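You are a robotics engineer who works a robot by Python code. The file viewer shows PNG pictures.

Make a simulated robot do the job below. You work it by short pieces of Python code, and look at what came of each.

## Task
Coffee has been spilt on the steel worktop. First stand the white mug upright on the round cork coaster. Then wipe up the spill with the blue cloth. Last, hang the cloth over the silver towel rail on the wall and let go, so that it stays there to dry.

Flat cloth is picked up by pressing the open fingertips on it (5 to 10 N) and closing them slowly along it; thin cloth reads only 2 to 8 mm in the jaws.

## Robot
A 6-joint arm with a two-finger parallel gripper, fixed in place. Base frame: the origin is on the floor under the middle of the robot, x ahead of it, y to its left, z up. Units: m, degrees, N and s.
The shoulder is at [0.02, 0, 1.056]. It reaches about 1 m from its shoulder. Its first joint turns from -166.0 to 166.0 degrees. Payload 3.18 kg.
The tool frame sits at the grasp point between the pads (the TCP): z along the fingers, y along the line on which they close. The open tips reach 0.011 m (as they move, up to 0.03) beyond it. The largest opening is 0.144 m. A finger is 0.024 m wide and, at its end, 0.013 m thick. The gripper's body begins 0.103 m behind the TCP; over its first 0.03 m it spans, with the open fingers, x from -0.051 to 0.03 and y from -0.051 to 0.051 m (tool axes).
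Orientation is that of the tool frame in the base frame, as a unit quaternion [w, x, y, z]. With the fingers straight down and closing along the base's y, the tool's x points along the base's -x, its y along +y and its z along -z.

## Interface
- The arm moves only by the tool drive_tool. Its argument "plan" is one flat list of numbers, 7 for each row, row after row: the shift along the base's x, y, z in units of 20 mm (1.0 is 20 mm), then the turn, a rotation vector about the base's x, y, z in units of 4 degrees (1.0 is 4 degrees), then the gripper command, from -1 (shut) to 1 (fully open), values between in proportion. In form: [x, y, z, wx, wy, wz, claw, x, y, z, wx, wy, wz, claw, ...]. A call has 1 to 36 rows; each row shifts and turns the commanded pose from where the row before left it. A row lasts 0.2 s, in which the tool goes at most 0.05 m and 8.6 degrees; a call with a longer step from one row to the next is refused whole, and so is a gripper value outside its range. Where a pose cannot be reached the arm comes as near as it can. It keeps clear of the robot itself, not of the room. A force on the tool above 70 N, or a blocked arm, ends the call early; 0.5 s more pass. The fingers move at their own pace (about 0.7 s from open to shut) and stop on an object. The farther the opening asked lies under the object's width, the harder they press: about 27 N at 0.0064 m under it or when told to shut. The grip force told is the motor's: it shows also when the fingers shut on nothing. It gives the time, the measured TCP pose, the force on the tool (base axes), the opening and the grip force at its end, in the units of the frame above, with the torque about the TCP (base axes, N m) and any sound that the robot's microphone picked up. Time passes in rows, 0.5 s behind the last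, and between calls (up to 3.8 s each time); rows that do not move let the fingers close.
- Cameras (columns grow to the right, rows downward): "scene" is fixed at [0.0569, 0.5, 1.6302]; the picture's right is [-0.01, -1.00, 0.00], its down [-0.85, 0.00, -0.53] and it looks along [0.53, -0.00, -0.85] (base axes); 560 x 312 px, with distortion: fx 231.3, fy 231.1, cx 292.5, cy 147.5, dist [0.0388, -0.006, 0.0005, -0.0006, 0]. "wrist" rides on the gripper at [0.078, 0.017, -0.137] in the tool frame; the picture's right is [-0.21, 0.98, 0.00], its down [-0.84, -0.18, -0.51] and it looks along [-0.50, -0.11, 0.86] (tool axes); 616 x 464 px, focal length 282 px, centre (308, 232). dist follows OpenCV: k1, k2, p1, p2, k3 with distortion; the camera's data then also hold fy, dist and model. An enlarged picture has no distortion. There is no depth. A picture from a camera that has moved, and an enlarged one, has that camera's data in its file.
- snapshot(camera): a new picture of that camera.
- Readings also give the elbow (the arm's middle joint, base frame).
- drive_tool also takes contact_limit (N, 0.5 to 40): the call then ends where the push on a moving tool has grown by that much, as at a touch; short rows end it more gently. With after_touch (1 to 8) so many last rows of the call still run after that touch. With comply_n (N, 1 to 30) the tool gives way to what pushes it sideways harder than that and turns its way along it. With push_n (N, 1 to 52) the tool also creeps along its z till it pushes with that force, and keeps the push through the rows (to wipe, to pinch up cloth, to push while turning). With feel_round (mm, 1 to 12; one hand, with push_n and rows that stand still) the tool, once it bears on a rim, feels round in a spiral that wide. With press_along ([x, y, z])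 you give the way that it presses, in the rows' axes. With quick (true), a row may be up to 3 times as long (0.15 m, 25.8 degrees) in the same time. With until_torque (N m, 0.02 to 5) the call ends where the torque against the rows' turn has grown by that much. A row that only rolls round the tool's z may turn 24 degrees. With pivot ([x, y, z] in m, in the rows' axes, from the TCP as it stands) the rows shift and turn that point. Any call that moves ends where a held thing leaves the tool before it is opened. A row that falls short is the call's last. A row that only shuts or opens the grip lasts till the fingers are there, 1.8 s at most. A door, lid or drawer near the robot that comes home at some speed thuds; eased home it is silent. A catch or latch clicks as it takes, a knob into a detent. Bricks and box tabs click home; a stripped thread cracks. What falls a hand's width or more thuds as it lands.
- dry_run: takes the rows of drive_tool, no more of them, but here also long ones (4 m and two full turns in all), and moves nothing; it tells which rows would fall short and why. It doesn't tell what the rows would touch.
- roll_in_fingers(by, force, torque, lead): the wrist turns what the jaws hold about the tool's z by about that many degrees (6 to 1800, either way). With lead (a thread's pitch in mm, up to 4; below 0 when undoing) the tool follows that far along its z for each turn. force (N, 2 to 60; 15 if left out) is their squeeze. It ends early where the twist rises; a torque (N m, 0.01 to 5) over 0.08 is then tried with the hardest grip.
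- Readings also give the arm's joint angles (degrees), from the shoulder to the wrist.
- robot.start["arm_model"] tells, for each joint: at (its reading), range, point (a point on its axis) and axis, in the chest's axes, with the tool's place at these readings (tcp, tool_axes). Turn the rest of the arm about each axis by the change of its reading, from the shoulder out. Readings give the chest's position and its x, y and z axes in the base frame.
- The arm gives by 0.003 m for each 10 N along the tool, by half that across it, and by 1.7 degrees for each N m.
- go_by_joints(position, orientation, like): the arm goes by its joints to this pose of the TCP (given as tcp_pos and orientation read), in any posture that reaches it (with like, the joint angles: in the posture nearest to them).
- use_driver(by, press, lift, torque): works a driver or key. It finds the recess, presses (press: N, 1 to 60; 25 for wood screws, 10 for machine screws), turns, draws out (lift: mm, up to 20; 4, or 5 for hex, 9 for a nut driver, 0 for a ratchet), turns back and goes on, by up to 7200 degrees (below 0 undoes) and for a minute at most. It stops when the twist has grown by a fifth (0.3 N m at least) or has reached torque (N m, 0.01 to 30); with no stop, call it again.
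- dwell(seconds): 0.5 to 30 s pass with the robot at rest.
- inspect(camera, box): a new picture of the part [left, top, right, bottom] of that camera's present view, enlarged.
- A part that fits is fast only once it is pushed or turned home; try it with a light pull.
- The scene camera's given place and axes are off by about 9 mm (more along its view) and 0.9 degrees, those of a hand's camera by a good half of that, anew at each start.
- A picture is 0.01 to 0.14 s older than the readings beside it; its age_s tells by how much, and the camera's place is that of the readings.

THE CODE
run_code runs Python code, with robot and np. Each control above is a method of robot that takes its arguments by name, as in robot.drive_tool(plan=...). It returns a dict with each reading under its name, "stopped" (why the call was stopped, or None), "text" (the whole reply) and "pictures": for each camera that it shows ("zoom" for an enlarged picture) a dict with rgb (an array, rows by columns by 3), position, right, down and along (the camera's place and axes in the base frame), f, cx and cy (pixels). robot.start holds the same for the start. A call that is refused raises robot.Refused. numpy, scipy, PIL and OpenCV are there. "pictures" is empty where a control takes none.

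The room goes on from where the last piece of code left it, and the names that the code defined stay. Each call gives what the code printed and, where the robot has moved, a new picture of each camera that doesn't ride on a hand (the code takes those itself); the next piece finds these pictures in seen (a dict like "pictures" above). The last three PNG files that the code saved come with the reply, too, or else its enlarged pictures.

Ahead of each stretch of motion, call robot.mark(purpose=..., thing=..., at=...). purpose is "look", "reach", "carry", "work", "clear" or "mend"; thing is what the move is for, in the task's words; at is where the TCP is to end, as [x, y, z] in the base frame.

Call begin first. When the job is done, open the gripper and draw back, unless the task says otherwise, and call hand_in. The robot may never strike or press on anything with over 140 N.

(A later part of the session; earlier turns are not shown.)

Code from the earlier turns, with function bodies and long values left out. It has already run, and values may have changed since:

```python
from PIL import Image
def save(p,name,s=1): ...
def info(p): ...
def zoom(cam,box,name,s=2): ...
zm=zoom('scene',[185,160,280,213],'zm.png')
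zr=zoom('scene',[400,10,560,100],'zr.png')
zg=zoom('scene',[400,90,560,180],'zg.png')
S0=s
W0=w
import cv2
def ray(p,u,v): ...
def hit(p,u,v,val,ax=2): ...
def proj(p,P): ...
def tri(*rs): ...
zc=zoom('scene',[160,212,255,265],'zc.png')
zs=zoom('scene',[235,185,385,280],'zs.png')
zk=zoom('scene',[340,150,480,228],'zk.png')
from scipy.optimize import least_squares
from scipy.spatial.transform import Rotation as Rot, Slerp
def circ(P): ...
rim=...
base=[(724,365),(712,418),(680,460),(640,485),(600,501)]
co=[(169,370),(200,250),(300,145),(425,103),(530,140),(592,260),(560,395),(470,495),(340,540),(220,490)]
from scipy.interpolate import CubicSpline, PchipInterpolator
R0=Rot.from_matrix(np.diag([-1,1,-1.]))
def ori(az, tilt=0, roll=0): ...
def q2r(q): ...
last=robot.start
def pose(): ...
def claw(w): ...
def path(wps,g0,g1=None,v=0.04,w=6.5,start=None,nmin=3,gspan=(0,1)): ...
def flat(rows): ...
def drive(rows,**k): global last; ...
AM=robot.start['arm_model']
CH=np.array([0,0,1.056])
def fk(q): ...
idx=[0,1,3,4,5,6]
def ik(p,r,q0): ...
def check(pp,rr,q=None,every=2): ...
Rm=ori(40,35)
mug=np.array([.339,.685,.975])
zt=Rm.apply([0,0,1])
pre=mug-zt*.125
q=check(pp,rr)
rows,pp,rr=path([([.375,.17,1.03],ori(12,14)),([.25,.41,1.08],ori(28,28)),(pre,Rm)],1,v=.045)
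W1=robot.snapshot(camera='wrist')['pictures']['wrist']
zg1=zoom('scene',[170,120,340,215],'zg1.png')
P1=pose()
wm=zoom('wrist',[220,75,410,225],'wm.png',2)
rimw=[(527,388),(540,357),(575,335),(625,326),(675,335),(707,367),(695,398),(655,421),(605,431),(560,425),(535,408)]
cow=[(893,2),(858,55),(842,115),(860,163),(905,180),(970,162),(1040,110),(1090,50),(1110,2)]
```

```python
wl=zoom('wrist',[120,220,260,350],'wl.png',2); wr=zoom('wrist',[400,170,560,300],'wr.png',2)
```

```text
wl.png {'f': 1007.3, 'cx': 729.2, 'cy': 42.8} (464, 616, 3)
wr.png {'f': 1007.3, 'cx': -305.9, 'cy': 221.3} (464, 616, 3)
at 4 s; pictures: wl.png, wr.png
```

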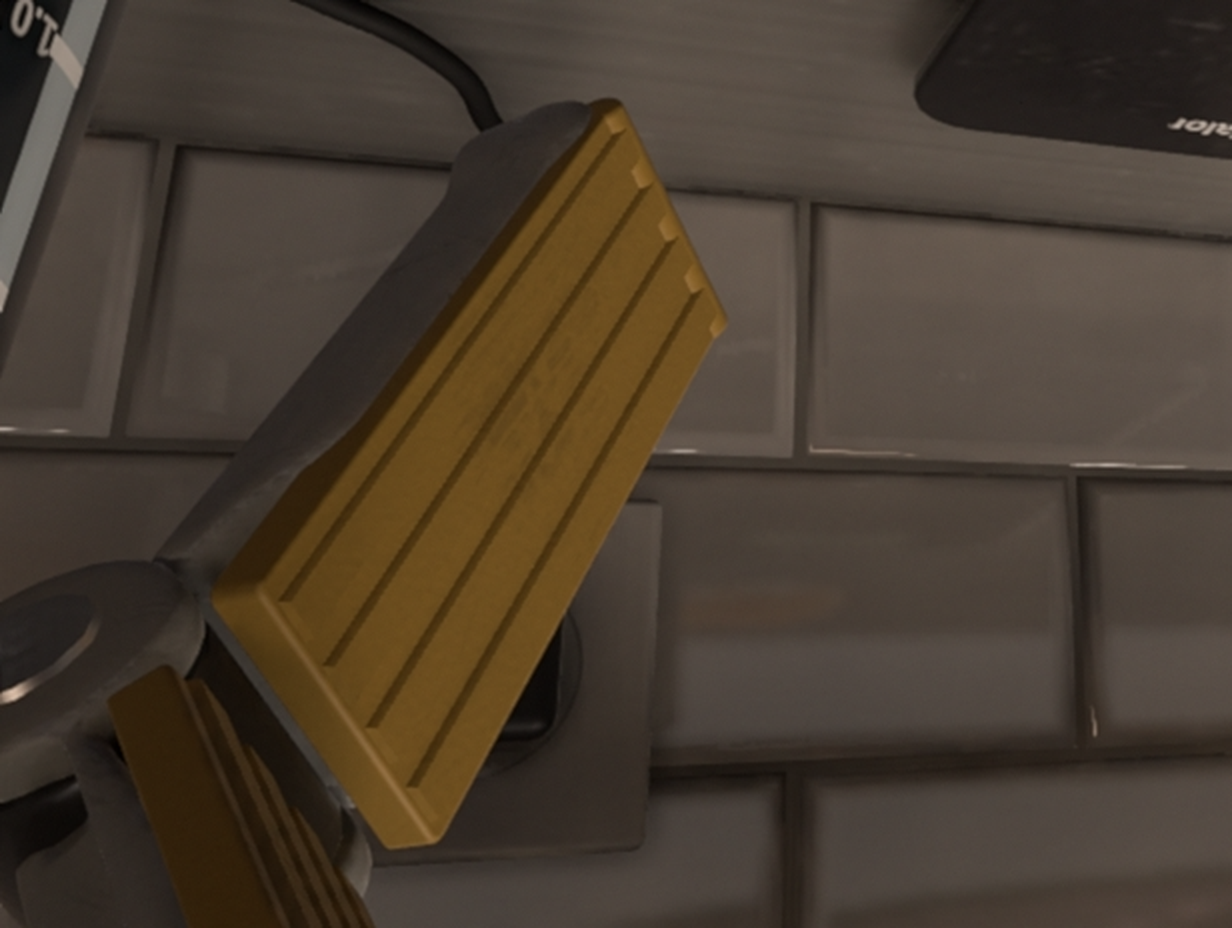

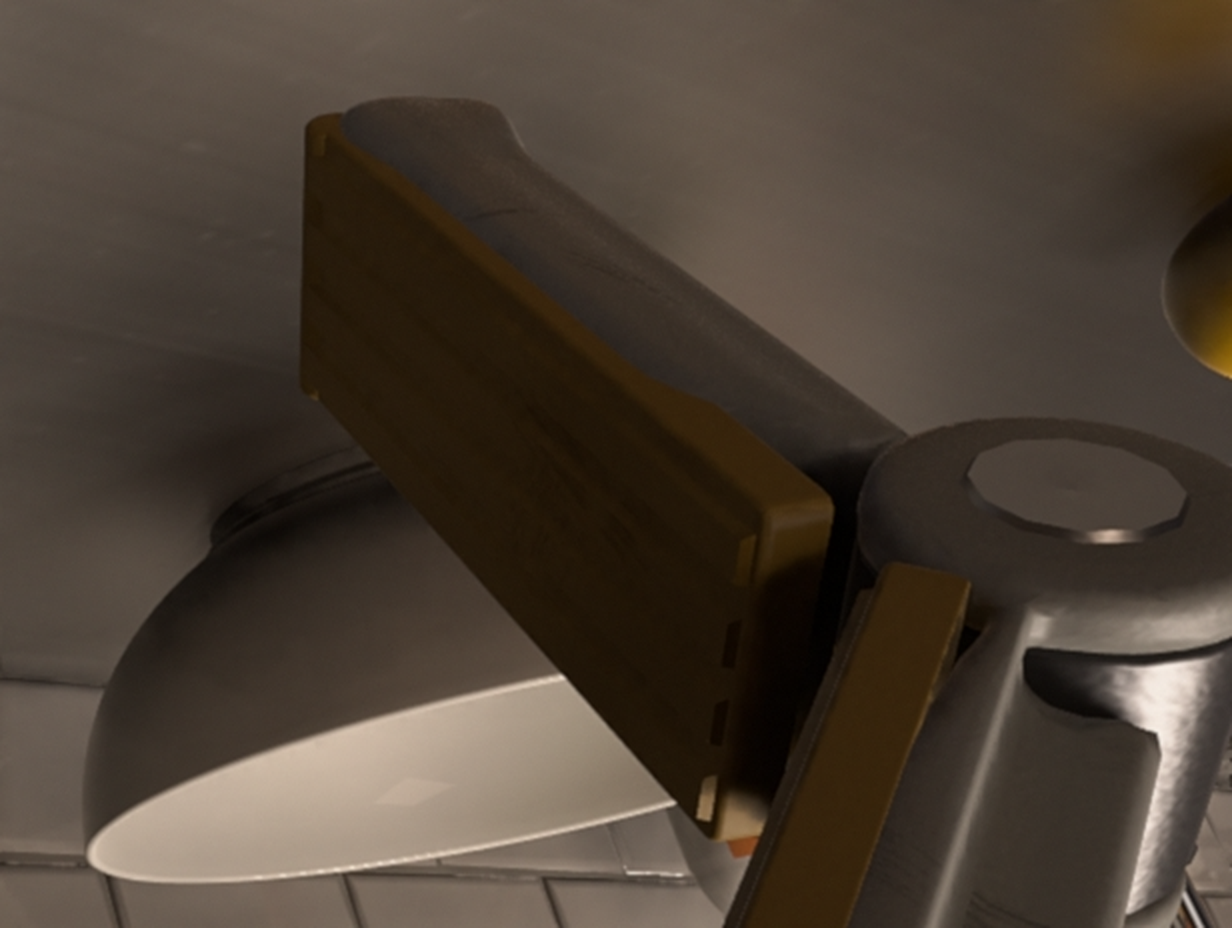

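```python
def fix(p,c):
    A=np.c_[p['right'],p['down'],p['along']]; B=A@Rot.from_rotvec(c[3:]).as_matrix()
    q=dict(p); q['position']=p['position']+A@c[:3]; q['right'],q['down'],q['along']=B.T; return q
P0=(np.array(robot.start['tcp_pos']),q2r(robot.start['orientation']))
basew=[(300,200),(340,135),(420,85),(510,66),(600,75)]
rimw2=[(298,735),(320,680),(400,612),(500,563),(610,543),(720,555),(810,600),(853,680),(820,755),(720,825),(600,860),(500,866),(400,845),(325,795)]
names=['H','Xw','mx','my','mr','mh','br','cx','cy','cr','pw','pe','pb','ct']
x0=np.r_[np.zeros(12),.915,.70,.34,.683,.04,.097,.036,.2,.787,.051,.011,.011,-.035,.005]
extra=[]
def res(x):
    cs,cw=x[:6],x[6:12]; v=dict(zip(names,x[12:])); r=[]
    r+=list(cs/np.r_[.005,.005,.009,[np.radians(.55)]*3]); r+=list(cw/np.r_[.003,.003,.005,[np.radians(.35)]*3])
    r+=[(v['pw']-.0115)/.001,(v['pe']-.011)/.0015,(v['ct']-.005)/.001]
    T=lambda P,t:P[0]+P[1].apply(t); pw,pe,pb=v['pw'],v['pe'],v['pb']; h=.0718
    for p,t,uv in [(wl,(pw,-h,pe),(619,99)),(wl,(-pw,-h,pe),(729,324)),(wl,(pw,-h,pb),(258,590)),(wl,(-pw,-h,pb),(440,846)),(wr,(pw,h,pe),(305,120)),(wr,(-pw,h,pe),(300,388)),(wr,(pw,h,pb),(762,508)),(wr,(-pw,h,pb),(714,843))]:
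        r+=list((proj(fix(p,cw),T(P1,t))*2-uv)/12)
    for t,uv in [((pw,-h,pe),(529,499)),((-pw,-h,pe),(508,457))]:
        r+=list((proj(fix(zg,cs),T(P0,t))*2-uv)/4)
    def C(p,pts,z,cx,cy,rad,s):
        return list((np.linalg.norm(np.array([hit(p,u/2,w/2,z) for u,w in pts])[:,:2]-[cx,cy],axis=1)-rad)/s)
    H=v['H']
    r+=C(fix(zm,cs),rim,H+v['mh'],v['mx'],v['my'],v['mr'],.001)+C(fix(wm,cw),rimw2,H+v['mh'],v['mx'],v['my'],v['mr'],.002)
    r+=C(fix(zm,cs),base,H+.002,v['mx'],v['my'],v['br'],.0015)+C(fix(wm,cw),basew,H+.002,v['mx'],v['my'],v['br'],.002)
    r+=C(fix(zc,cs),co,H+v['ct'],v['cx'],v['cy'],v['cr'],.001)+C(fix(W1,cw),cow,H+v['ct'],v['cx'],v['cy'],v['cr'],.002)
    r+=list((hit(fix(zs,cs),205,30,H+.002)-hit(fix(W1,cw),101,36,H+.002))[:2]/.0012)
    r.append(tri(ray(fix(zg1,cs),315/2,43/2),ray(fix(W1,cw),555/2,477/2))[1][0]*2/.0015)
    for u,w in[(500,503),(780,529),(260,480)]: r.append((hit(fix(W1,cw),u/2,w/2,H)[0]-v['Xw'])/.006)
    for u,w in[(400,267),(600,268),(870,268)]: r.append((hit(fix(S0,cs),u/2.5,w/2.5,H)[0]-v['Xw'])/.004)
    r.append((hit(fix(zk,cs),400,346/2,0)[0]-(v['Xw']-.008))/.012)
    r.append((hit(fix(W0,cw),560/1.5,231/1.5,0)[0]-(v['Xw']-.008))/.015)
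    r.append(tri(ray(fix(zk,cs),385/2,386/2),ray(fix(W0,cw),466/1.5,207/1.5))[1][0]*2/.003)
    for e in extra: r+=list(e(cs,cw,v))
    return np.array(r)
def solve():
    global CS,CW,V,sol
    sol=least_squares(res,x0,x_scale=.01); CS,CW=sol.x[:6],sol.x[6:12]; V=dict(zip(names,sol.x[12:]))
    sd=np.sqrt(np.diag(np.linalg.inv(sol.jac.T@sol.jac)))
    print(CS[:3],np.degrees(CS[3:]),CW[:3],np.degrees(CW[3:])); print({n:(round(float(a),4),round(float(b),4)) for n,a,b in zip(names,sol.x[12:],sd[12:])}); print(np.round(sol.fun,1))
solve()
```

```text
[-0.0013  0.0002  0.0186] [-0.1532  0.171  -0.1416] [-0.0007 -0.0032 -0.0003] [0.3658 0.2051 0.1204]
{'H': (0.9093, 0.0025), 'Xw': (0.6984, 0.005), 'mx': (0.3411, 0.0018), 'my': (0.6812, 0.0015), 'mr': (0.0397, 0.0004), 'mh': (0.0944, 0.0017), 'br': (0.0378, 0.001), 'cx': (0.2007, 0.0014), 'cy': (0.781, 0.0024), 'cr': (0.05, 0.0005), 'pw': (0.0116, 0.0003), 'pe': (0.0098, 0.0013), 'pb': (-0.0474, 0.0015), 'ct': (0.0048, 0.001)}
[-0.3  0.   2.1 -0.3  0.3 -0.3 -0.2 -1.1 -0.1  1.   0.6  0.3  0.1 -0.8
 -0.2 -0.4 -0.1 -0.6 -0.5  0.4  0.2  0.3  0.6  0.5 -0.8  0.6 -1.1 -0.4
  0.3 -0.7  0.5 -0.3  0.1 -0.  -0.1  0.2 -0.1 -0.3 -0.1  0.1 -0.   0.1
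 -0.4 -0.3  0.1 -0.3 -0.2  0.2 -0.1 -0.4  0.3  0.7  0.5  0.2  0.3  0.2
  0.1  0.1  0.3  0.1 -0.1  0.   0.5  0.3 -0.4 -0.2 -0.3  0.1 -0.  -0.1
 -0.   0.2  0.4 -0.2  0.3 -0.6 -0.2 -0.1  0.1  0.2 -0.8  1.   0.6 -0.1
 -0.6  0.2  0.5 -0.2  0.1 -0.1 -0.8 -0.6  0.8 -0.   0.2 -0.4  0.3  0.2
  0.  -1.  -0.   0.9]
at 4 s; pictures: none, as the robot has not moved
```

```python
mug=np.array([.341,.681,.972])
robot.mark(purpose='reach',thing='white mug',at=[float(x) for x in mug])
rows,pp,rr=path([(mug,Rm)],1,claw(.125),v=.03,gspan=(.5,1))
rows=np.vstack([rows,[0,0,0,0,0,0,claw(.095)],[0,0,0,0,0,0,claw(.068)],[0,0,0,0,0,0,claw(.068)]])
drive(rows)
W2=robot.snapshot(camera='wrist')['pictures']['wrist']; save(W2,'w2.png',2); P2=pose()
```

```text
time: 7.3
tcp_pos: [0.3419, 0.6808, 0.9712]
orientation: [0.283, -0.328, 0.896, 0.104]
contact_force: [0.1, 0.7, 0.0]
mean force: [0.07, 0.04, -0.13]
torque: [0.02, 0.01, -0.01]
opening: 0.0674
grip_force: 0.0
joint angles: [-70.5, 44.1, 0.0, 73.8, -30.5, 34.8, 51.5]
elbow: [0.1196, 0.2848, 1.311]
joints allow a turn about the tool's z of: [120.0, -220.0]
at 7 s; pictures: scene, w2.png
```

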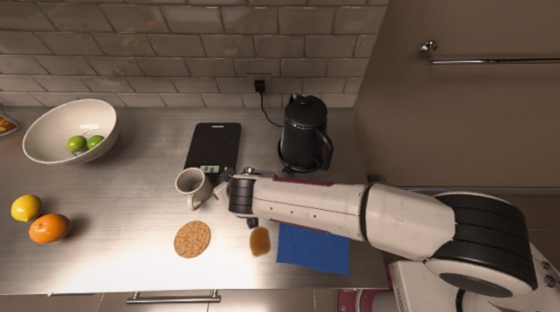

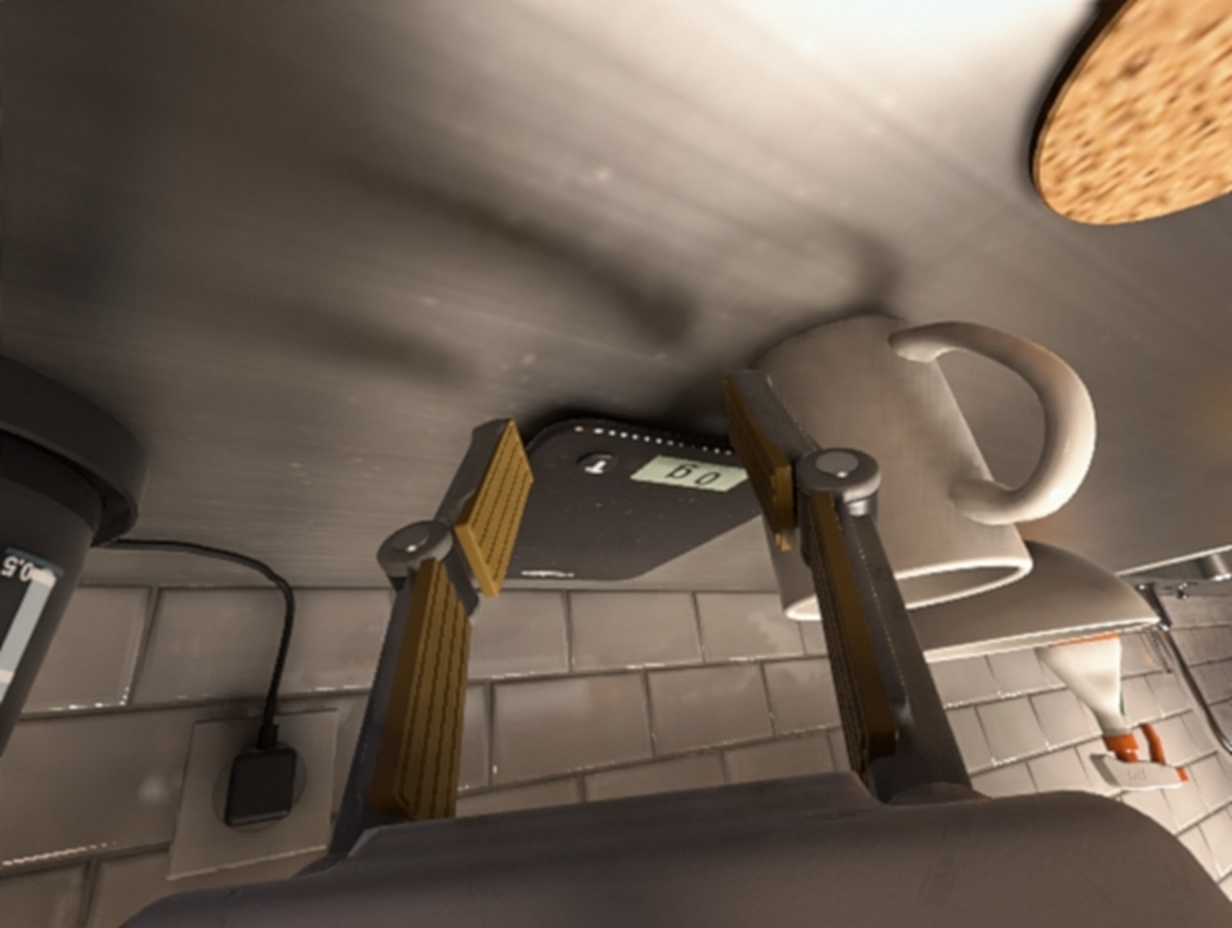

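```python
zm2=zoom('scene',[150,160,245,213],'zm2.png')
wm2=zoom('wrist',[350,140,570,325],'wm2.png',2)
S2=robot.snapshot(camera='scene')['pictures']['scene']; save(S2,'s2.png',2.5)
```

```text
zm2.png {'f': 1361.4, 'cx': 832.3, 'cy': -72.3} (312, 560, 3)
wm2.png {'f': 707.9, 'cx': -73.2, 'cy': 230.7} (464, 616, 3)
at 7 s; pictures: zm2.png, wm2.png, s2.png
```

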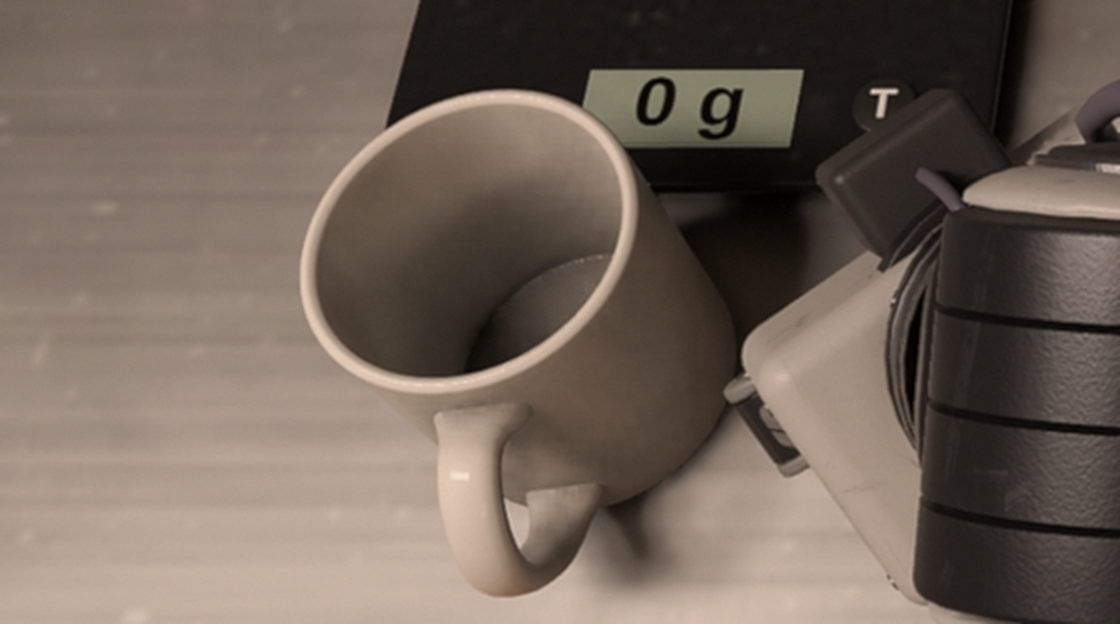

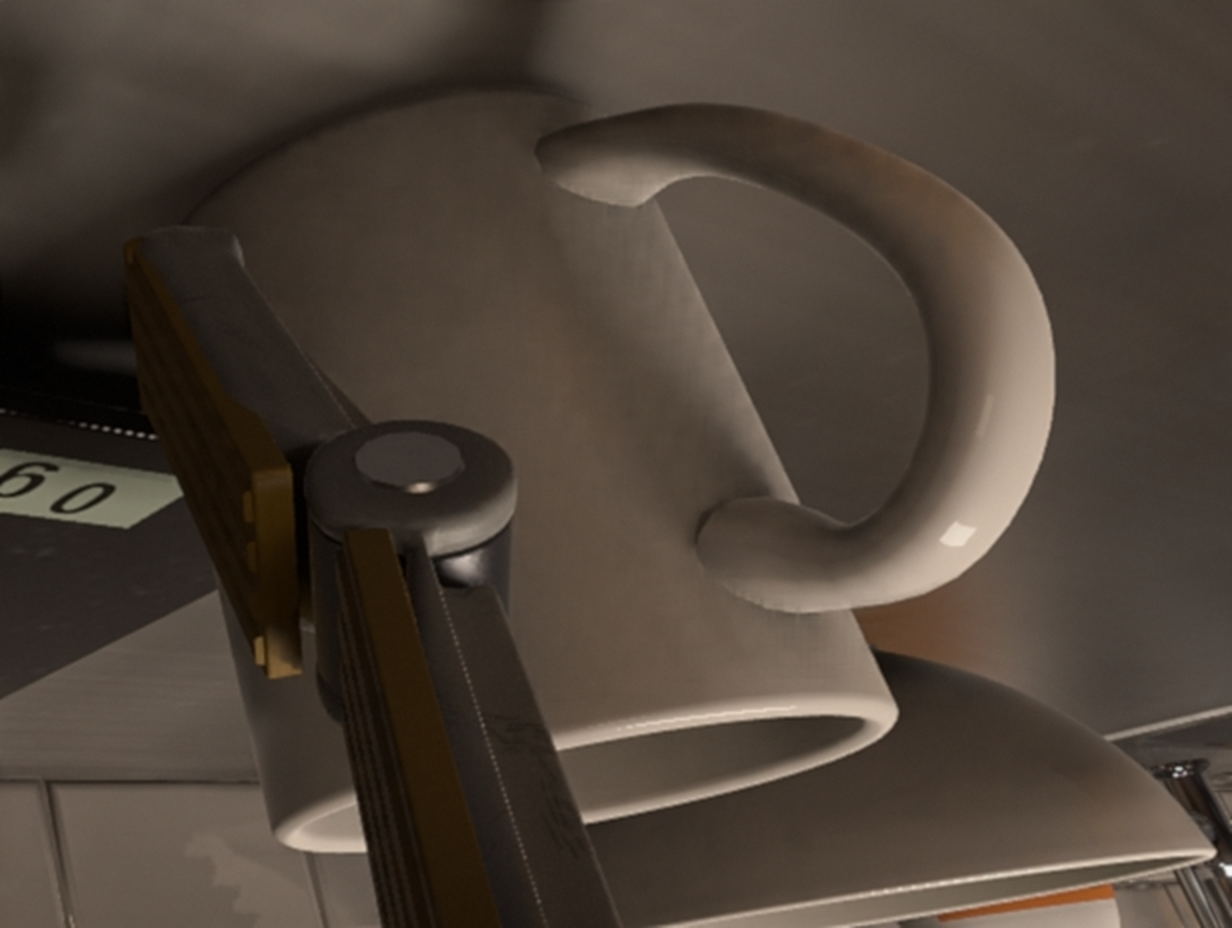

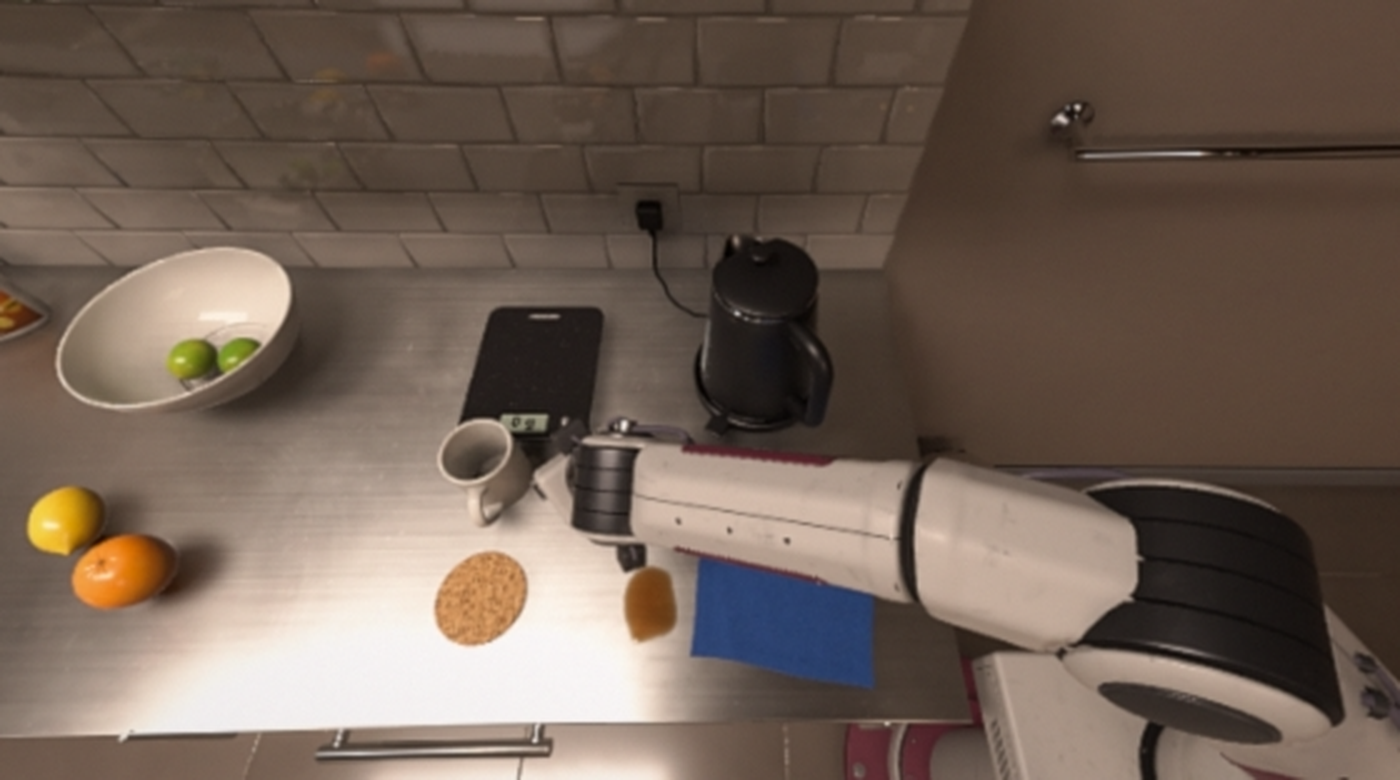

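```python
rim2=[(300,275),(320,200),(385,128),(500,88),(580,105),(630,160),(637,215),(610,295),(540,358),(430,393),(355,375),(315,330)]
base2=[(715,430),(680,468),(640,494),(605,507)]
basew2=[(190,218),(260,160),(350,114),(490,90),(570,98)]
cow2=[(1128,2),(1070,75),(1034,165),(1055,208),(1110,225),(1170,217),(1228,197)]
H=V['H']
print(circ([hit(fix(zm2,CS),u/2,v/2,H+V['mh']) for u,v in rim2]))
print(circ([hit(fix(zm2,CS),u/2,v/2,H+.002) for u,v in base2]))
print(circ([hit(fix(wm2,CW),u/2,v/2,H+.002) for u,v in basew2]))
print(circ([hit(fix(W2,CW),u/2,v/2,H+.005) for u,v in cow2]))
q=last['joint angles']
for az,t in[(40,35),(45,40),(45,45),(45,50),(50,45)]:
    R=ori(az,t); m=np.array([.339,.792,.972])
    print(az,t,ik(m,R,q),ik(m-R.apply([0,0,.09]),R,q),ik(m+[0,0,.03],R,q))
print(ik(np.array([.2,.781,1.0]),ori(55,45),q))
```

```text
(array([0.3404, 0.7878]), np.float64(0.04001536423362548), np.float64(0.0002560222994212943))
(array([0.3423, 0.7887]), np.float64(0.04022869898841156), np.float64(9.33457546102004e-06))
(array([0.3389, 0.7876]), np.float64(0.03570346788708612), np.float64(0.0003407219075782721))
(array([0.1978, 0.7838]), np.float64(0.05287230760866316), np.float64(0.0005785210089434792))
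40 35 (array([-73.6681,  66.3426,   0.    ,  28.9624, -22.5358,  55.    ,
        41.4913]), np.float64(5.1658523430459455)) (array([-76.1061,  52.8023,   0.    ,  44.1146, -24.1565,  55.    ,
        44.9168]), np.float64(3.309123164890598)) (array([-73.5956,  63.5707,   0.    ,  30.3259, -22.2623,  55.    ,
        40.8363]), np.float64(9.365552316821177))
45 40 (array([-73.5567,  61.1234,   0.    ,  41.5946, -26.2568,  43.9909,
        42.1692]), np.float64(8.164149678919118e-13)) (array([-75.9974,  47.1768,   0.    ,  57.9204, -29.0471,  42.9825,
        46.8231]), np.float64(2.702605319674264e-13)) (array([-73.5567,  60.4654,   0.    ,  37.8686, -24.4418,  47.9537,
        39.5593]), np.float64(2.0659750589966217e-13))
45 45 (array([-74.2414,  57.9589,   0.    ,  50.8453, -36.2874,  35.7034,
        52.3989]), np.float64(1.9594763113412116e-12)) (array([-77.0703,  44.3822,   0.    ,  66.9463, -40.4285,  35.3729,
        58.6796]), np.float64(1.6411482966539923e-13)) (array([-74.2413,  56.6696,   0.    ,  48.3352, -33.4321,  38.8225,
        48.8126]), np.float64(2.532008877994861e-13))
45 50 (array([-74.8954,  56.0608,   0.    ,  57.7754, -50.0734,  29.8561,
        66.2998]), np.float64(2.369820859880434e-13)) (array([-78.113 ,  42.6989,   0.    ,  74.2578, -56.0201,  30.3046,
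        74.7644]), np.float64(2.626866380157331e-13)) (array([-74.8954,  54.4031,   0.    ,  55.9163, -45.7351,  32.2159,
        61.2383]), np.float64(5.250015061774146e-13))
50 45 (array([-73.0019,  56.3861,   0.    ,  54.0937, -32.4454,  30.9968,
        45.2943]), np.float64(5.80629782094082e-13)) (array([-75.3031,  42.6193,   0.    ,  70.3232, -36.9401,  30.1878,
        51.5037]), np.float64(2.3613468349251744e-13)) (array([-73.0018,  54.9911,   0.    ,  51.7566, -29.4436,  34.1991,
        41.7327]), np.float64(5.092208671086355e-13))
(array([-83.4415,  46.3856,   0.    ,  69.3513, -42.5457,  29.8671,
        59.4705]), np.float64(3.5119541797550105e-13))
at 7 s; pictures: none, as the robot has not moved
```

```python
def ext(w): return .03-.085*(1-np.sqrt(1-((w/2-.0185)/.085)**2))
def handpts(w):
    e=ext(w);h=w/2;P=[]
    for sy in(1,-1):
        for sx in(-.012,0,.012):
            for f in np.linspace(0,1,7):
                P+= [(sx,sy*h,e-.06*f),(sx,sy*(h+.013+.013*f),e-.06*f),(sx,sy*((h+.026)*(1-f)+.045*f),(e-.06)*(1-f)-.103*f),(sx,sy*(h*(1-f)+.02*f),(e-.06)*(1-f)-.103*f)]
    for x in(-.051,0,.03):
        for y in(-.051,0,.051):
            for z in(-.103,-.133,-.16): P.append((x,y,z))
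    for x in(.06,.1):
        for y in(-.005,.04):
            for z in(-.125,-.165): P.append((x,y,z))
    return np.array(P)
def mugclear(p,r,w,c):
    Q=p+r.apply(handpts(w)); dr=np.maximum(np.linalg.norm(Q[:,:2]-c[:2],axis=1)-.04,0); dz=np.maximum(Q[:,2]-1.004,0)
    lo=np.array([c[0]-.08,c[1]-.008,.92]);hi=np.array([c[0]-.03,c[1]+.008,.995])
    return min(np.hypot(dr,dz).min(),np.linalg.norm(np.maximum(0,np.maximum(lo-Q,Q-hi)),axis=1).min())
Rm=ori(45,42); mug=np.array([.3405,.788,.972]); pre=mug-Rm.apply([0,0,.095])
rows,pp,rr=path([([.312,.675,1.02],ori(41.5,37)),(pre,Rm)],claw(.068),1,v=.03,gspan=(.3,.9))
cl=[mugclear(pp[i+1],rr[i+1],(rows[i,6]+1)*.072,mug) for i in range(len(rows))]
cl2=[mugclear(pp[i+1],rr[i+1],(rows[max(i-2,0),6]+1)*.072,mug) for i in range(len(rows))]
print(np.array(cl),np.array(cl2))
if min(cl+cl2)>.012:
    robot.mark(purpose='mend',thing='white mug',at=[float(x) for x in pre])
    drive(rows)
    W3=robot.snapshot(camera='wrist')['pictures']['wrist']; P3=pose()
    im=cv2.resize(W3['rgb'],None,fx=2,fy=2,interpolation=cv2.INTER_CUBIC)
    for a in np.linspace(0,6.28,24): cv2.circle(im,tuple(int(x) for x in proj(fix(W3,CW),[mug[0]+.04*np.cos(a),mug[1]+.04*np.sin(a),1.004])*2),2,(255,0,0),-1)
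    Image.fromarray(im).save('w3.png')
```

```text
[0.0172 0.0226 0.029  0.0326 0.0304 0.026  0.033  0.0356] [0.0172 0.0226 0.0301 0.0309 0.0274 0.02   0.0225 0.0273]
time: 9.6
tcp_pos: [0.2954, 0.743, 1.0426]
orientation: [0.329, -0.357, 0.864, 0.136]
contact_force: [-0.3, -0.4, -0.5]
torque: [-0.01, -0.06, 0.0]
opening: 0.144
grip_force: 0.1
joint angles: [-76.3, 44.7, 0.0, 63.3, -33.0, 39.4, 51.1]
elbow: [0.0895, 0.2941, 1.3103]
joints allow a turn about the tool's z of: [120.0, -220.0]
at 10 s; pictures: scene, w3.png
```

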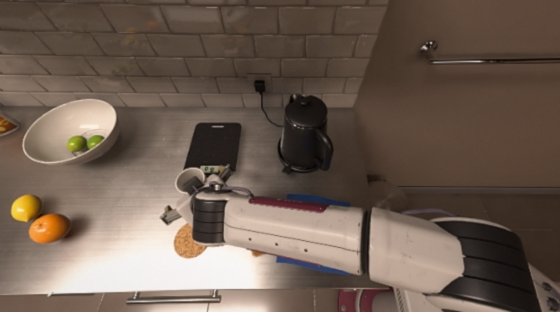

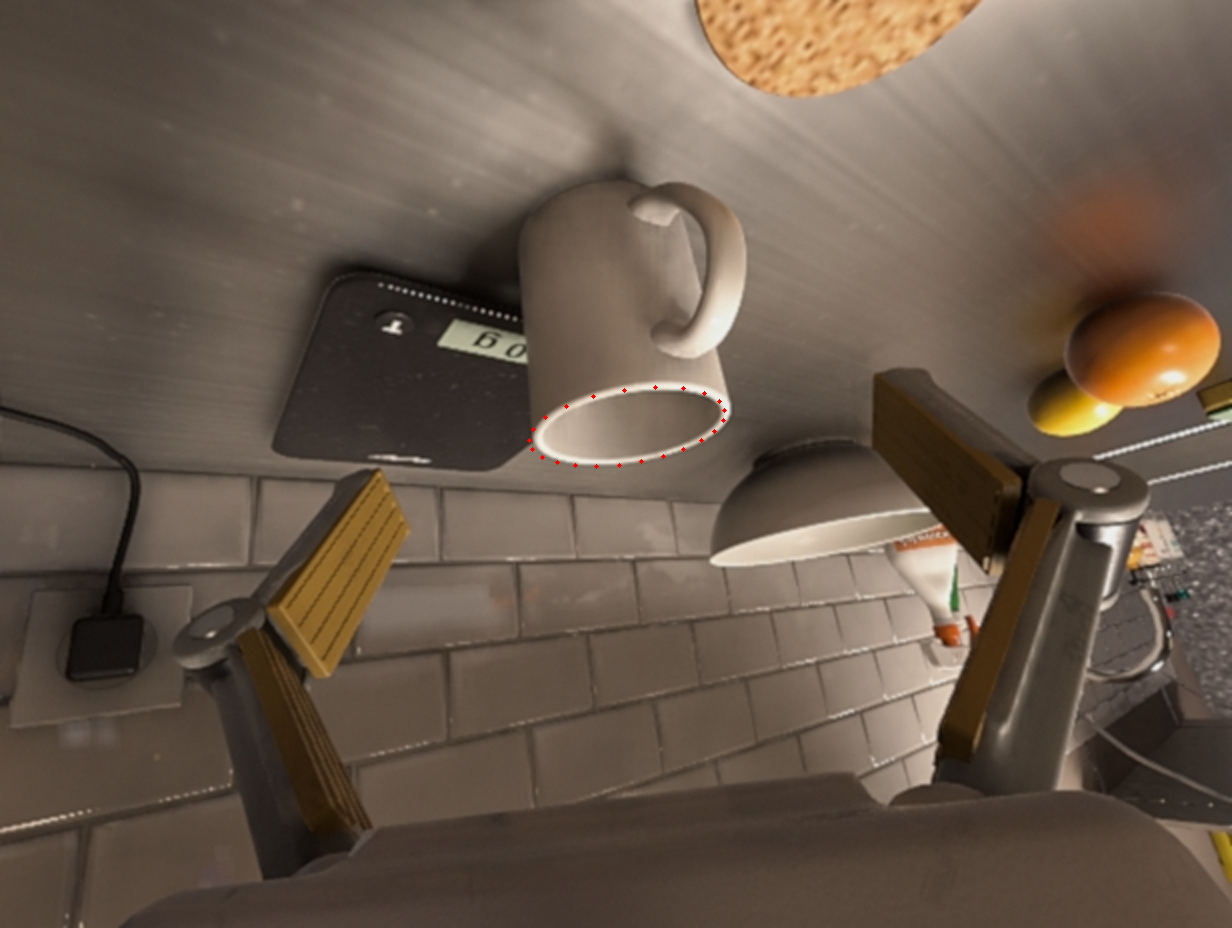

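```python
mug=np.array([.339,.788,.972])
robot.mark(purpose='reach',thing='white mug',at=[float(x) for x in mug])
rows,pp,rr=path([(mug,Rm)],1,claw(.125),v=.03,gspan=(.5,1))
GM=claw(.068)
rows=np.vstack([rows,[0,0,0,0,0,0,claw(.095)],[0,0,0,0,0,0,GM],[0,0,0,0,0,0,GM]])
drive(rows)
W4=robot.snapshot(camera='wrist')['pictures']['wrist']; P4=pose()
def over(p,circles,name,cal):
    im=cv2.resize(p['rgb'],None,fx=2,fy=2,interpolation=cv2.INTER_CUBIC)
    for c,r in circles:
        for a in np.linspace(0,6.28,24): cv2.circle(im,tuple(int(x) for x in proj(fix(p,cal),np.array(c)+[r*np.cos(a),r*np.sin(a),0])*2),2,(255,0,0),-1)
    Image.fromarray(im).save(name)
over(W4,[([mug[0],mug[1],1.004],.04),([.2007,.781,.914],.05)],'w4.png',CW)
```

```text
time: 13.1
tcp_pos: [0.339, 0.7876, 0.9717]
orientation: [0.334, -0.357, 0.861, 0.139]
contact_force: [0.4, 0.1, 0.4]
mean force: [0.13, -0.06, 0.04]
torque: [-0.03, 0.03, 0.02]
opening: 0.0773
grip_force: 24.0
joint angles: [-73.7, 58.2, 0.0, 48.9, -31.2, 38.4, 47.4]
elbow: [0.1185, 0.3401, 1.2294]
joints allow a turn about the tool's z of: [120.0, -220.0]
at 13 s; pictures: scene, w4.png
```

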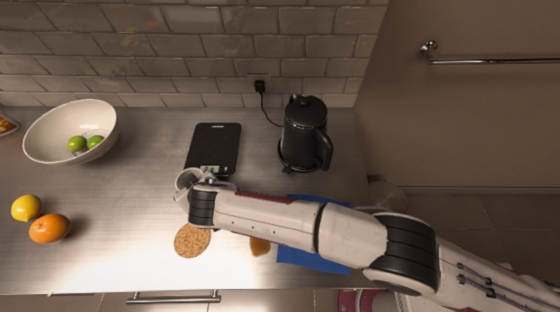

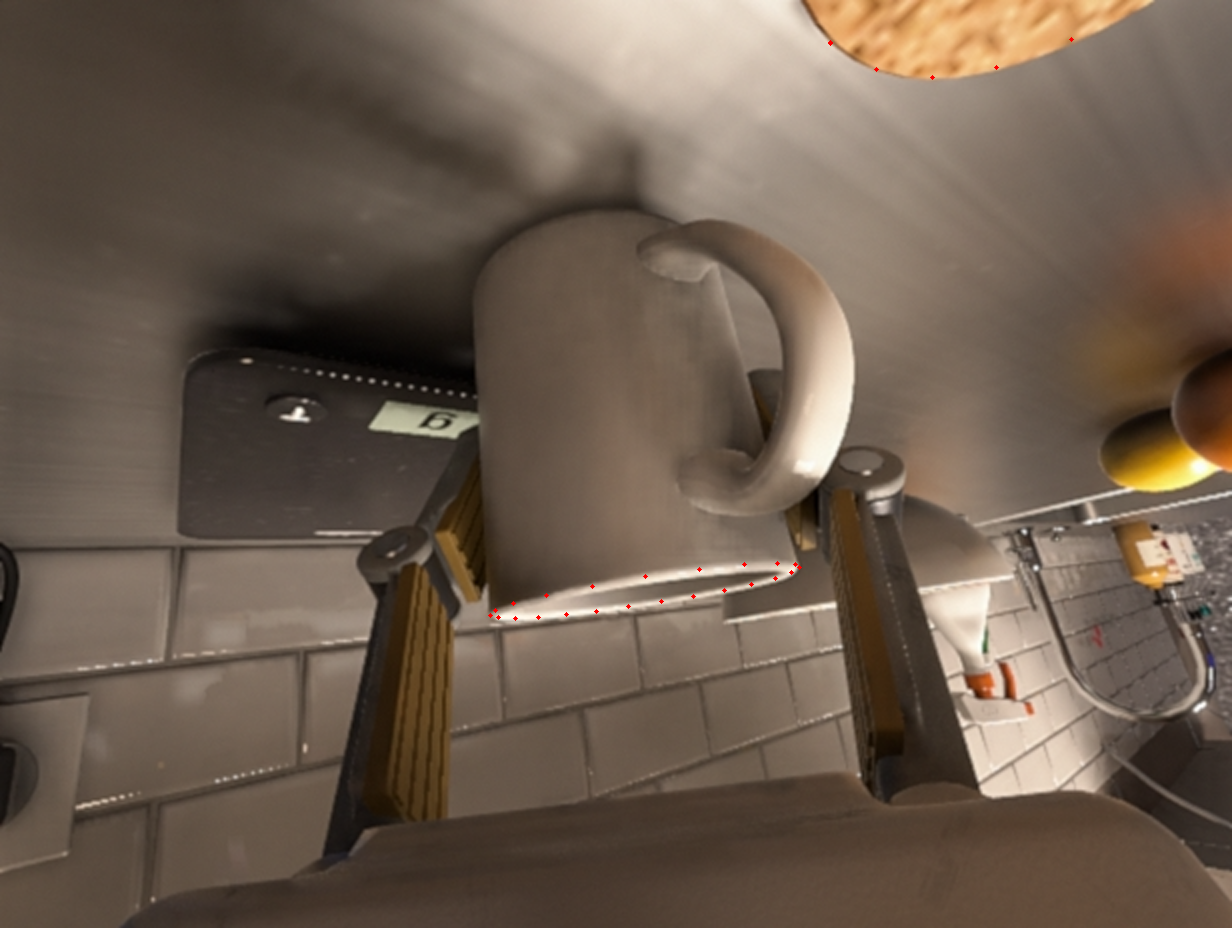

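```python
p,r=pose(); cst=np.array([.2003,.7812,p[2]+.005])
Rz=lambda a:Rot.from_euler('z',a,degrees=True)
rows,pp,rr=path([(p+[-.012,0,.024],Rz(1)*r),([.26,.784,p[2]+.04],Rz(5)*r),(cst+[0,0,.014],Rz(9)*r)],GM,v=.028)
check(pp,rr)
robot.mark(purpose='carry',thing='white mug',at=[float(x) for x in cst])
drive(rows)
W5=robot.snapshot(camera='wrist')['pictures']['wrist']; P5=pose()
over(W5,[(P5[0]+[0,0,.0323],.04),([.2007,.781,.914],.05)],'w5.png',CW)
z5=zoom('scene',[140,195,250,275],'z5.png')
```

```text
0 [0.339  0.7876 0.9717] [-74.  58.  49. -31.  39.  47.] 0.0
2 [0.3308 0.7877 0.9902] [-74.  57.  49. -30.  40.  46.] 0.0
4 [0.2901 0.7857 1.0125] [-77.  52.  54. -31.  39.  47.] 0.0
6 [0.2401 0.783  1.0071] [-80.  49.  61. -34.  36.  51.] 0.0
8 [0.2057 0.7814 0.9932] [-83.  48.  66. -37.  33.  55.] 0.0
9 [0.2003 0.7812 0.9907] [-83.  48.  66. -37.  33.  55.] 0.0
time: 15.5
tcp_pos: [0.2005, 0.7809, 0.9898]
orientation: [0.319, -0.425, 0.831, 0.164]
contact_force: [0.0, -0.5, -3.4]
torque: [0.0, -0.03, 0.01]
opening: 0.0773
grip_force: 24.0
joint angles: [-83.2, 48.0, 0.0, 66.1, -36.4, 32.9, 54.1]
elbow: [0.0605, 0.318, 1.2939]
joints allow a turn about the tool's z of: [110.0, -220.0]

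z5.png {'f': 910.0, 'cx': 657.1, 'cy': -183.8} (312, 560, 3)
at 15 s; pictures: scene, w5.png, z5.png
```

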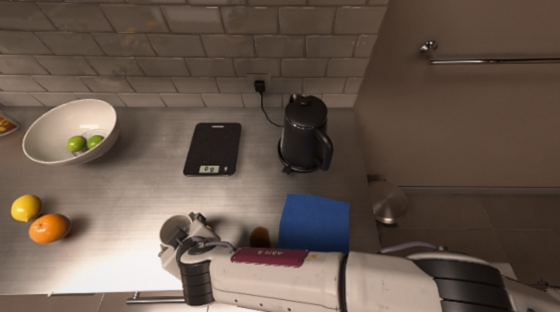

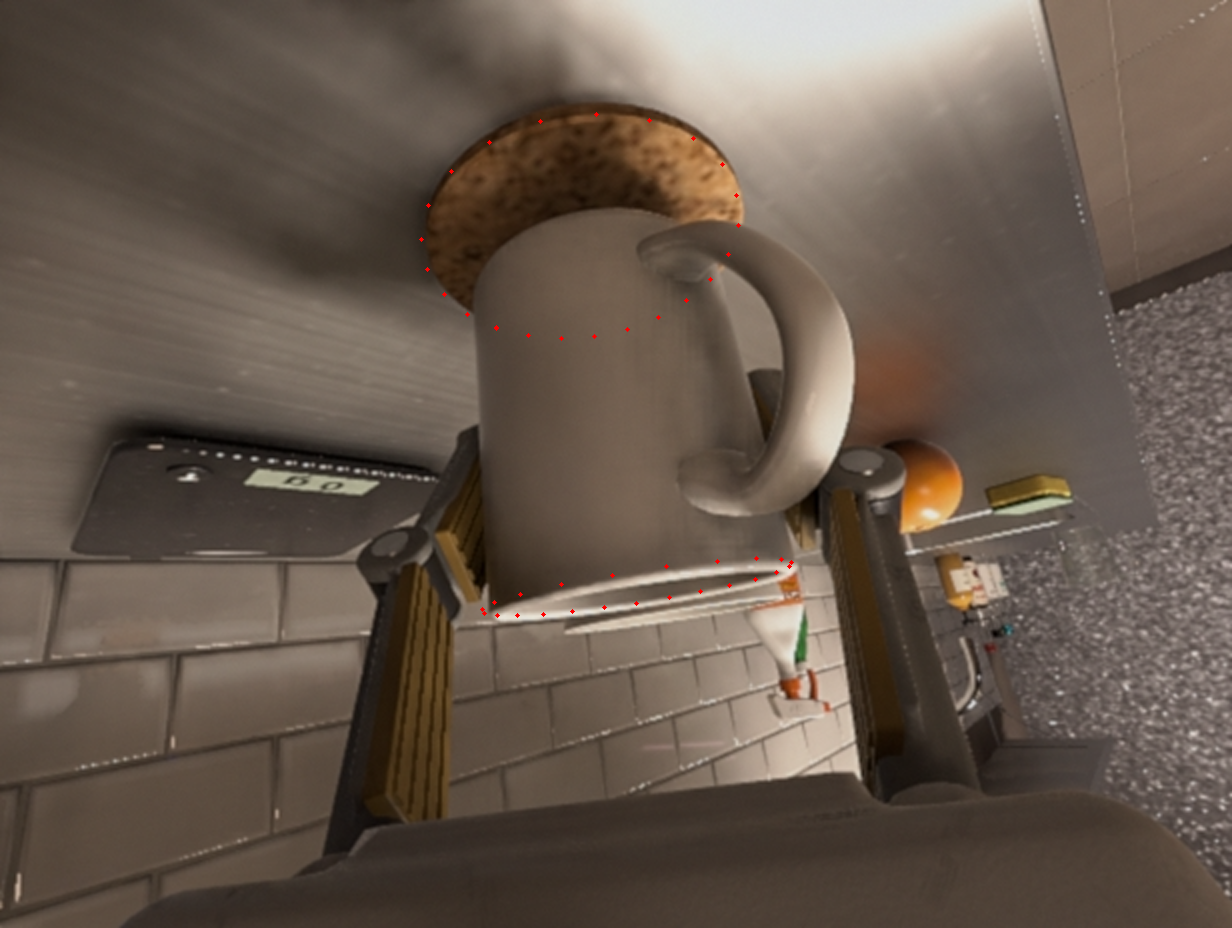

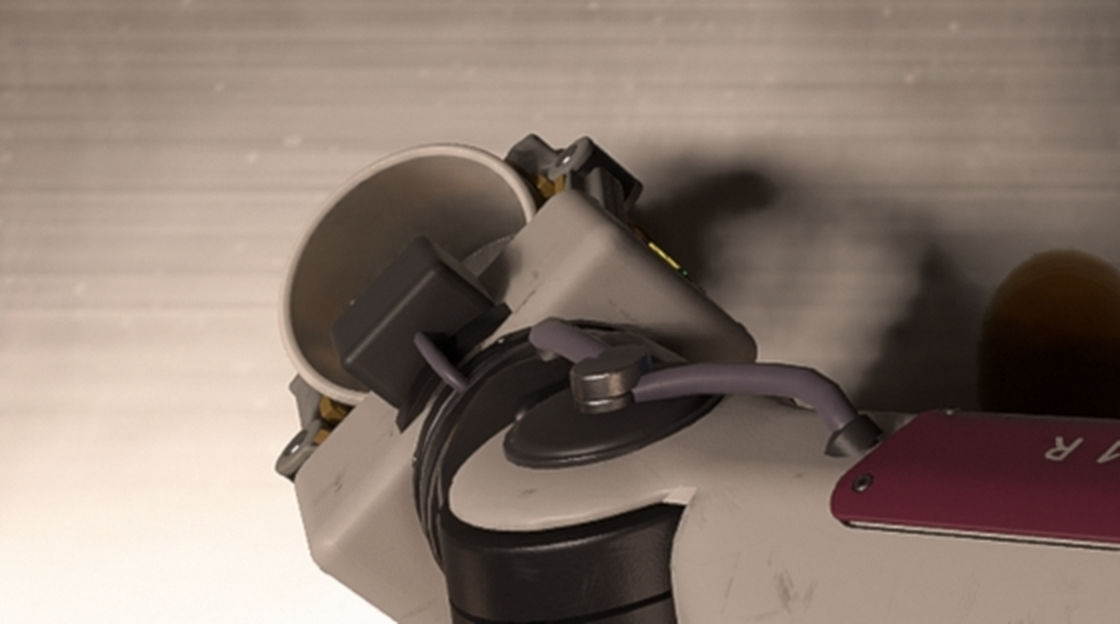

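```python
rows=[[0,0,-.2,0,0,0,GM]]*2+[[0,0,-.1,0,0,0,GM]]*5
drive(rows,contact_limit=3)
W6=robot.snapshot(camera='wrist')['pictures']['wrist']; save(W6,'w6.png',2)
```

```text
time: 17.5
tcp_pos: [0.1998, 0.7815, 0.9771]
orientation: [0.319, -0.425, 0.831, 0.164]
contact_force: [-1.3, -1.0, -1.5]
torque: [0.01, 0.0, 0.01]
opening: 0.0773
grip_force: 24.0
joint angles: [-83.1, 48.8, 0.0, 66.8, -37.8, 31.7, 55.7]
elbow: [0.0574, 0.3195, 1.2867]
joints allow a turn about the tool's z of: [110.0, -230.0]
at 17 s; pictures: scene, w6.png
```

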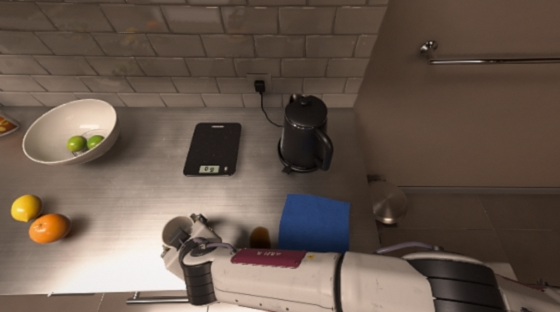

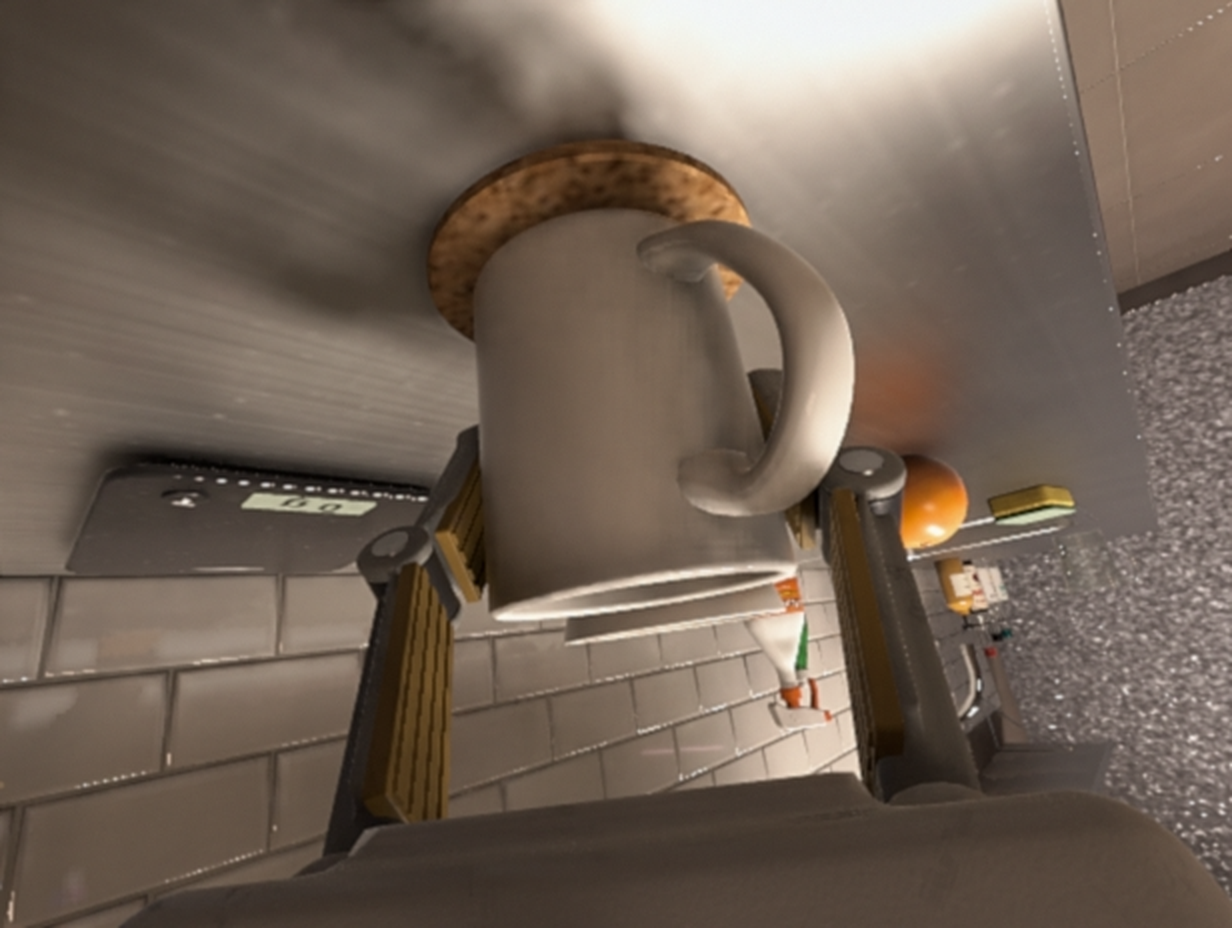

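```python
print(last['stopped'])
Z=fix(zs,CS)
cc=np.array([hit(Z,u/2,v/2,H+.002) for u,v in[(410,60),(827,119),(821,593),(336,511)]]); print(cc, np.linalg.norm(cc-np.roll(cc,1,0),axis=1))
le=np.array([hit(Z,u/2,v/2,H+.002) for u,v in[(410,60),(385,160),(363,240),(353,330),(348,420),(336,511)]]); print(le)
sp=np.array([hit(Z,u/2,v/2,H) for u,v in[(230,274),(280,293),(297,350),(300,420),(280,452),(200,477),(183,465),(160,380),(175,305)]]); print(sp)
for X in(.698,.706,.715):
    f=hit(fix(zr,CS),226/2,262/2,X,0); print('flange',f,'bar',hit(fix(zr,CS),260/2,354/2,f[2]),hit(fix(zr,CS),1100/2,353/2,f[2]))
q=last['joint angles']
for t in(0,3,6): print(ik(np.array([.228,.484,.94]),ori(-9,t),q))
for t in(6,10,14):
    R=Rot.from_rotvec(np.radians(t)*np.array([np.cos(np.radians(-9)),np.sin(np.radians(-9)),0]))*ori(-9)
    print(t,R.apply([0,0,1]),ik(np.array([.24,.65,.94]),R,q))
for t in(50,55,60): print(ik(np.array([.645,-.1,1.36]),ori(0,t,90),[0,10,80,0,0,40,-90][:2]+[0,80,0,40,-90]))
```

```text
stopped in row 7: the force on the tool changed by as much as was asked; the commanded pose now lies on the row's line, as far along as the tool got
[[0.3324 0.5138 0.9113]
 [0.3027 0.3179 0.9113]
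 [0.1073 0.3471 0.9113]
 [0.1379 0.5429 0.9113]] [0.1967 0.1981 0.1976 0.1982]
[[0.3324 0.5138 0.9113]
 [0.284  0.525  0.9113]
 [0.2476 0.5343 0.9113]
 [0.209  0.5378 0.9113]
 [0.1726 0.5389 0.9113]
 [0.1379 0.5429 0.9113]]
[[0.2335 0.5933 0.9093]
 [0.2252 0.5706 0.9093]
 [0.2012 0.562  0.9093]
 [0.173  0.5594 0.9093]
 [0.1606 0.5673 0.9093]
 [0.1511 0.6001 0.9093]
 [0.1557 0.6076 0.9093]
 [0.1892 0.6203 0.9093]
 [0.2203 0.6166 0.9093]]
flange [0.698  0.0837 1.171 ] bar [0.6359 0.0887 1.171 ] [ 0.6366 -0.2677  1.171 ]
flange [0.706  0.0784 1.1654] bar [0.6431 0.0835 1.1654] [ 0.6438 -0.2774  1.1654]
flange [0.715  0.0724 1.1591] bar [0.6513 0.0776 1.1591] [ 0.652  -0.2884  1.1591]
(array([-66.7484,  30.6176,   0.    ,  95.8287,   0.0002,  53.548 ,
        75.7482]), np.float64(6.950077569555383e-10))
(array([-68.2255,  30.2344,   0.    ,  96.5877,  -3.685 ,  52.5655,
        79.4501]), np.float64(2.022854957088295e-13))
(array([-69.7159,  29.9526,   0.    ,  97.3074,  -7.4948,  51.7953,
        83.3064]), np.float64(6.380645730858569e-11))
6 [ 0.0164  0.1032 -0.9945] (array([-70.9127,  46.0831,   0.    ,  68.1291,   1.2422,  55.    ,
        79.3422]), np.float64(15.427483104973254))
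10 [ 0.0272  0.1715 -0.9848] (array([-70.6164,  46.1517,   0.    ,  67.682 ,   2.1693,  55.    ,
        78.568 ]), np.float64(4.2361696234927075))
14 [ 0.0378  0.2389 -0.9703] (array([-70.3065,  44.5084,   0.    ,  71.2316,   3.3324,  50.5357,
        77.4978]), np.float64(2.761904528636051e-13))
(array([  13.3554,   10.258 ,    0.    ,   70.0082,   13.1115,   51.2443,
       -106.9724]), np.float64(5.108903786121338e-13))
(array([  13.8017,    7.3174,    0.    ,   77.0395,   16.7537,   42.6661,
       -110.502 ]), np.float64(3.4493795625810017e-13))
(array([  14.2207,    4.9187,    0.    ,   83.3787,   22.0659,   34.4804,
       -115.699 ]), np.float64(2.500382884977666e-13))
at 17 s; pictures: none, as the robot has not moved
```

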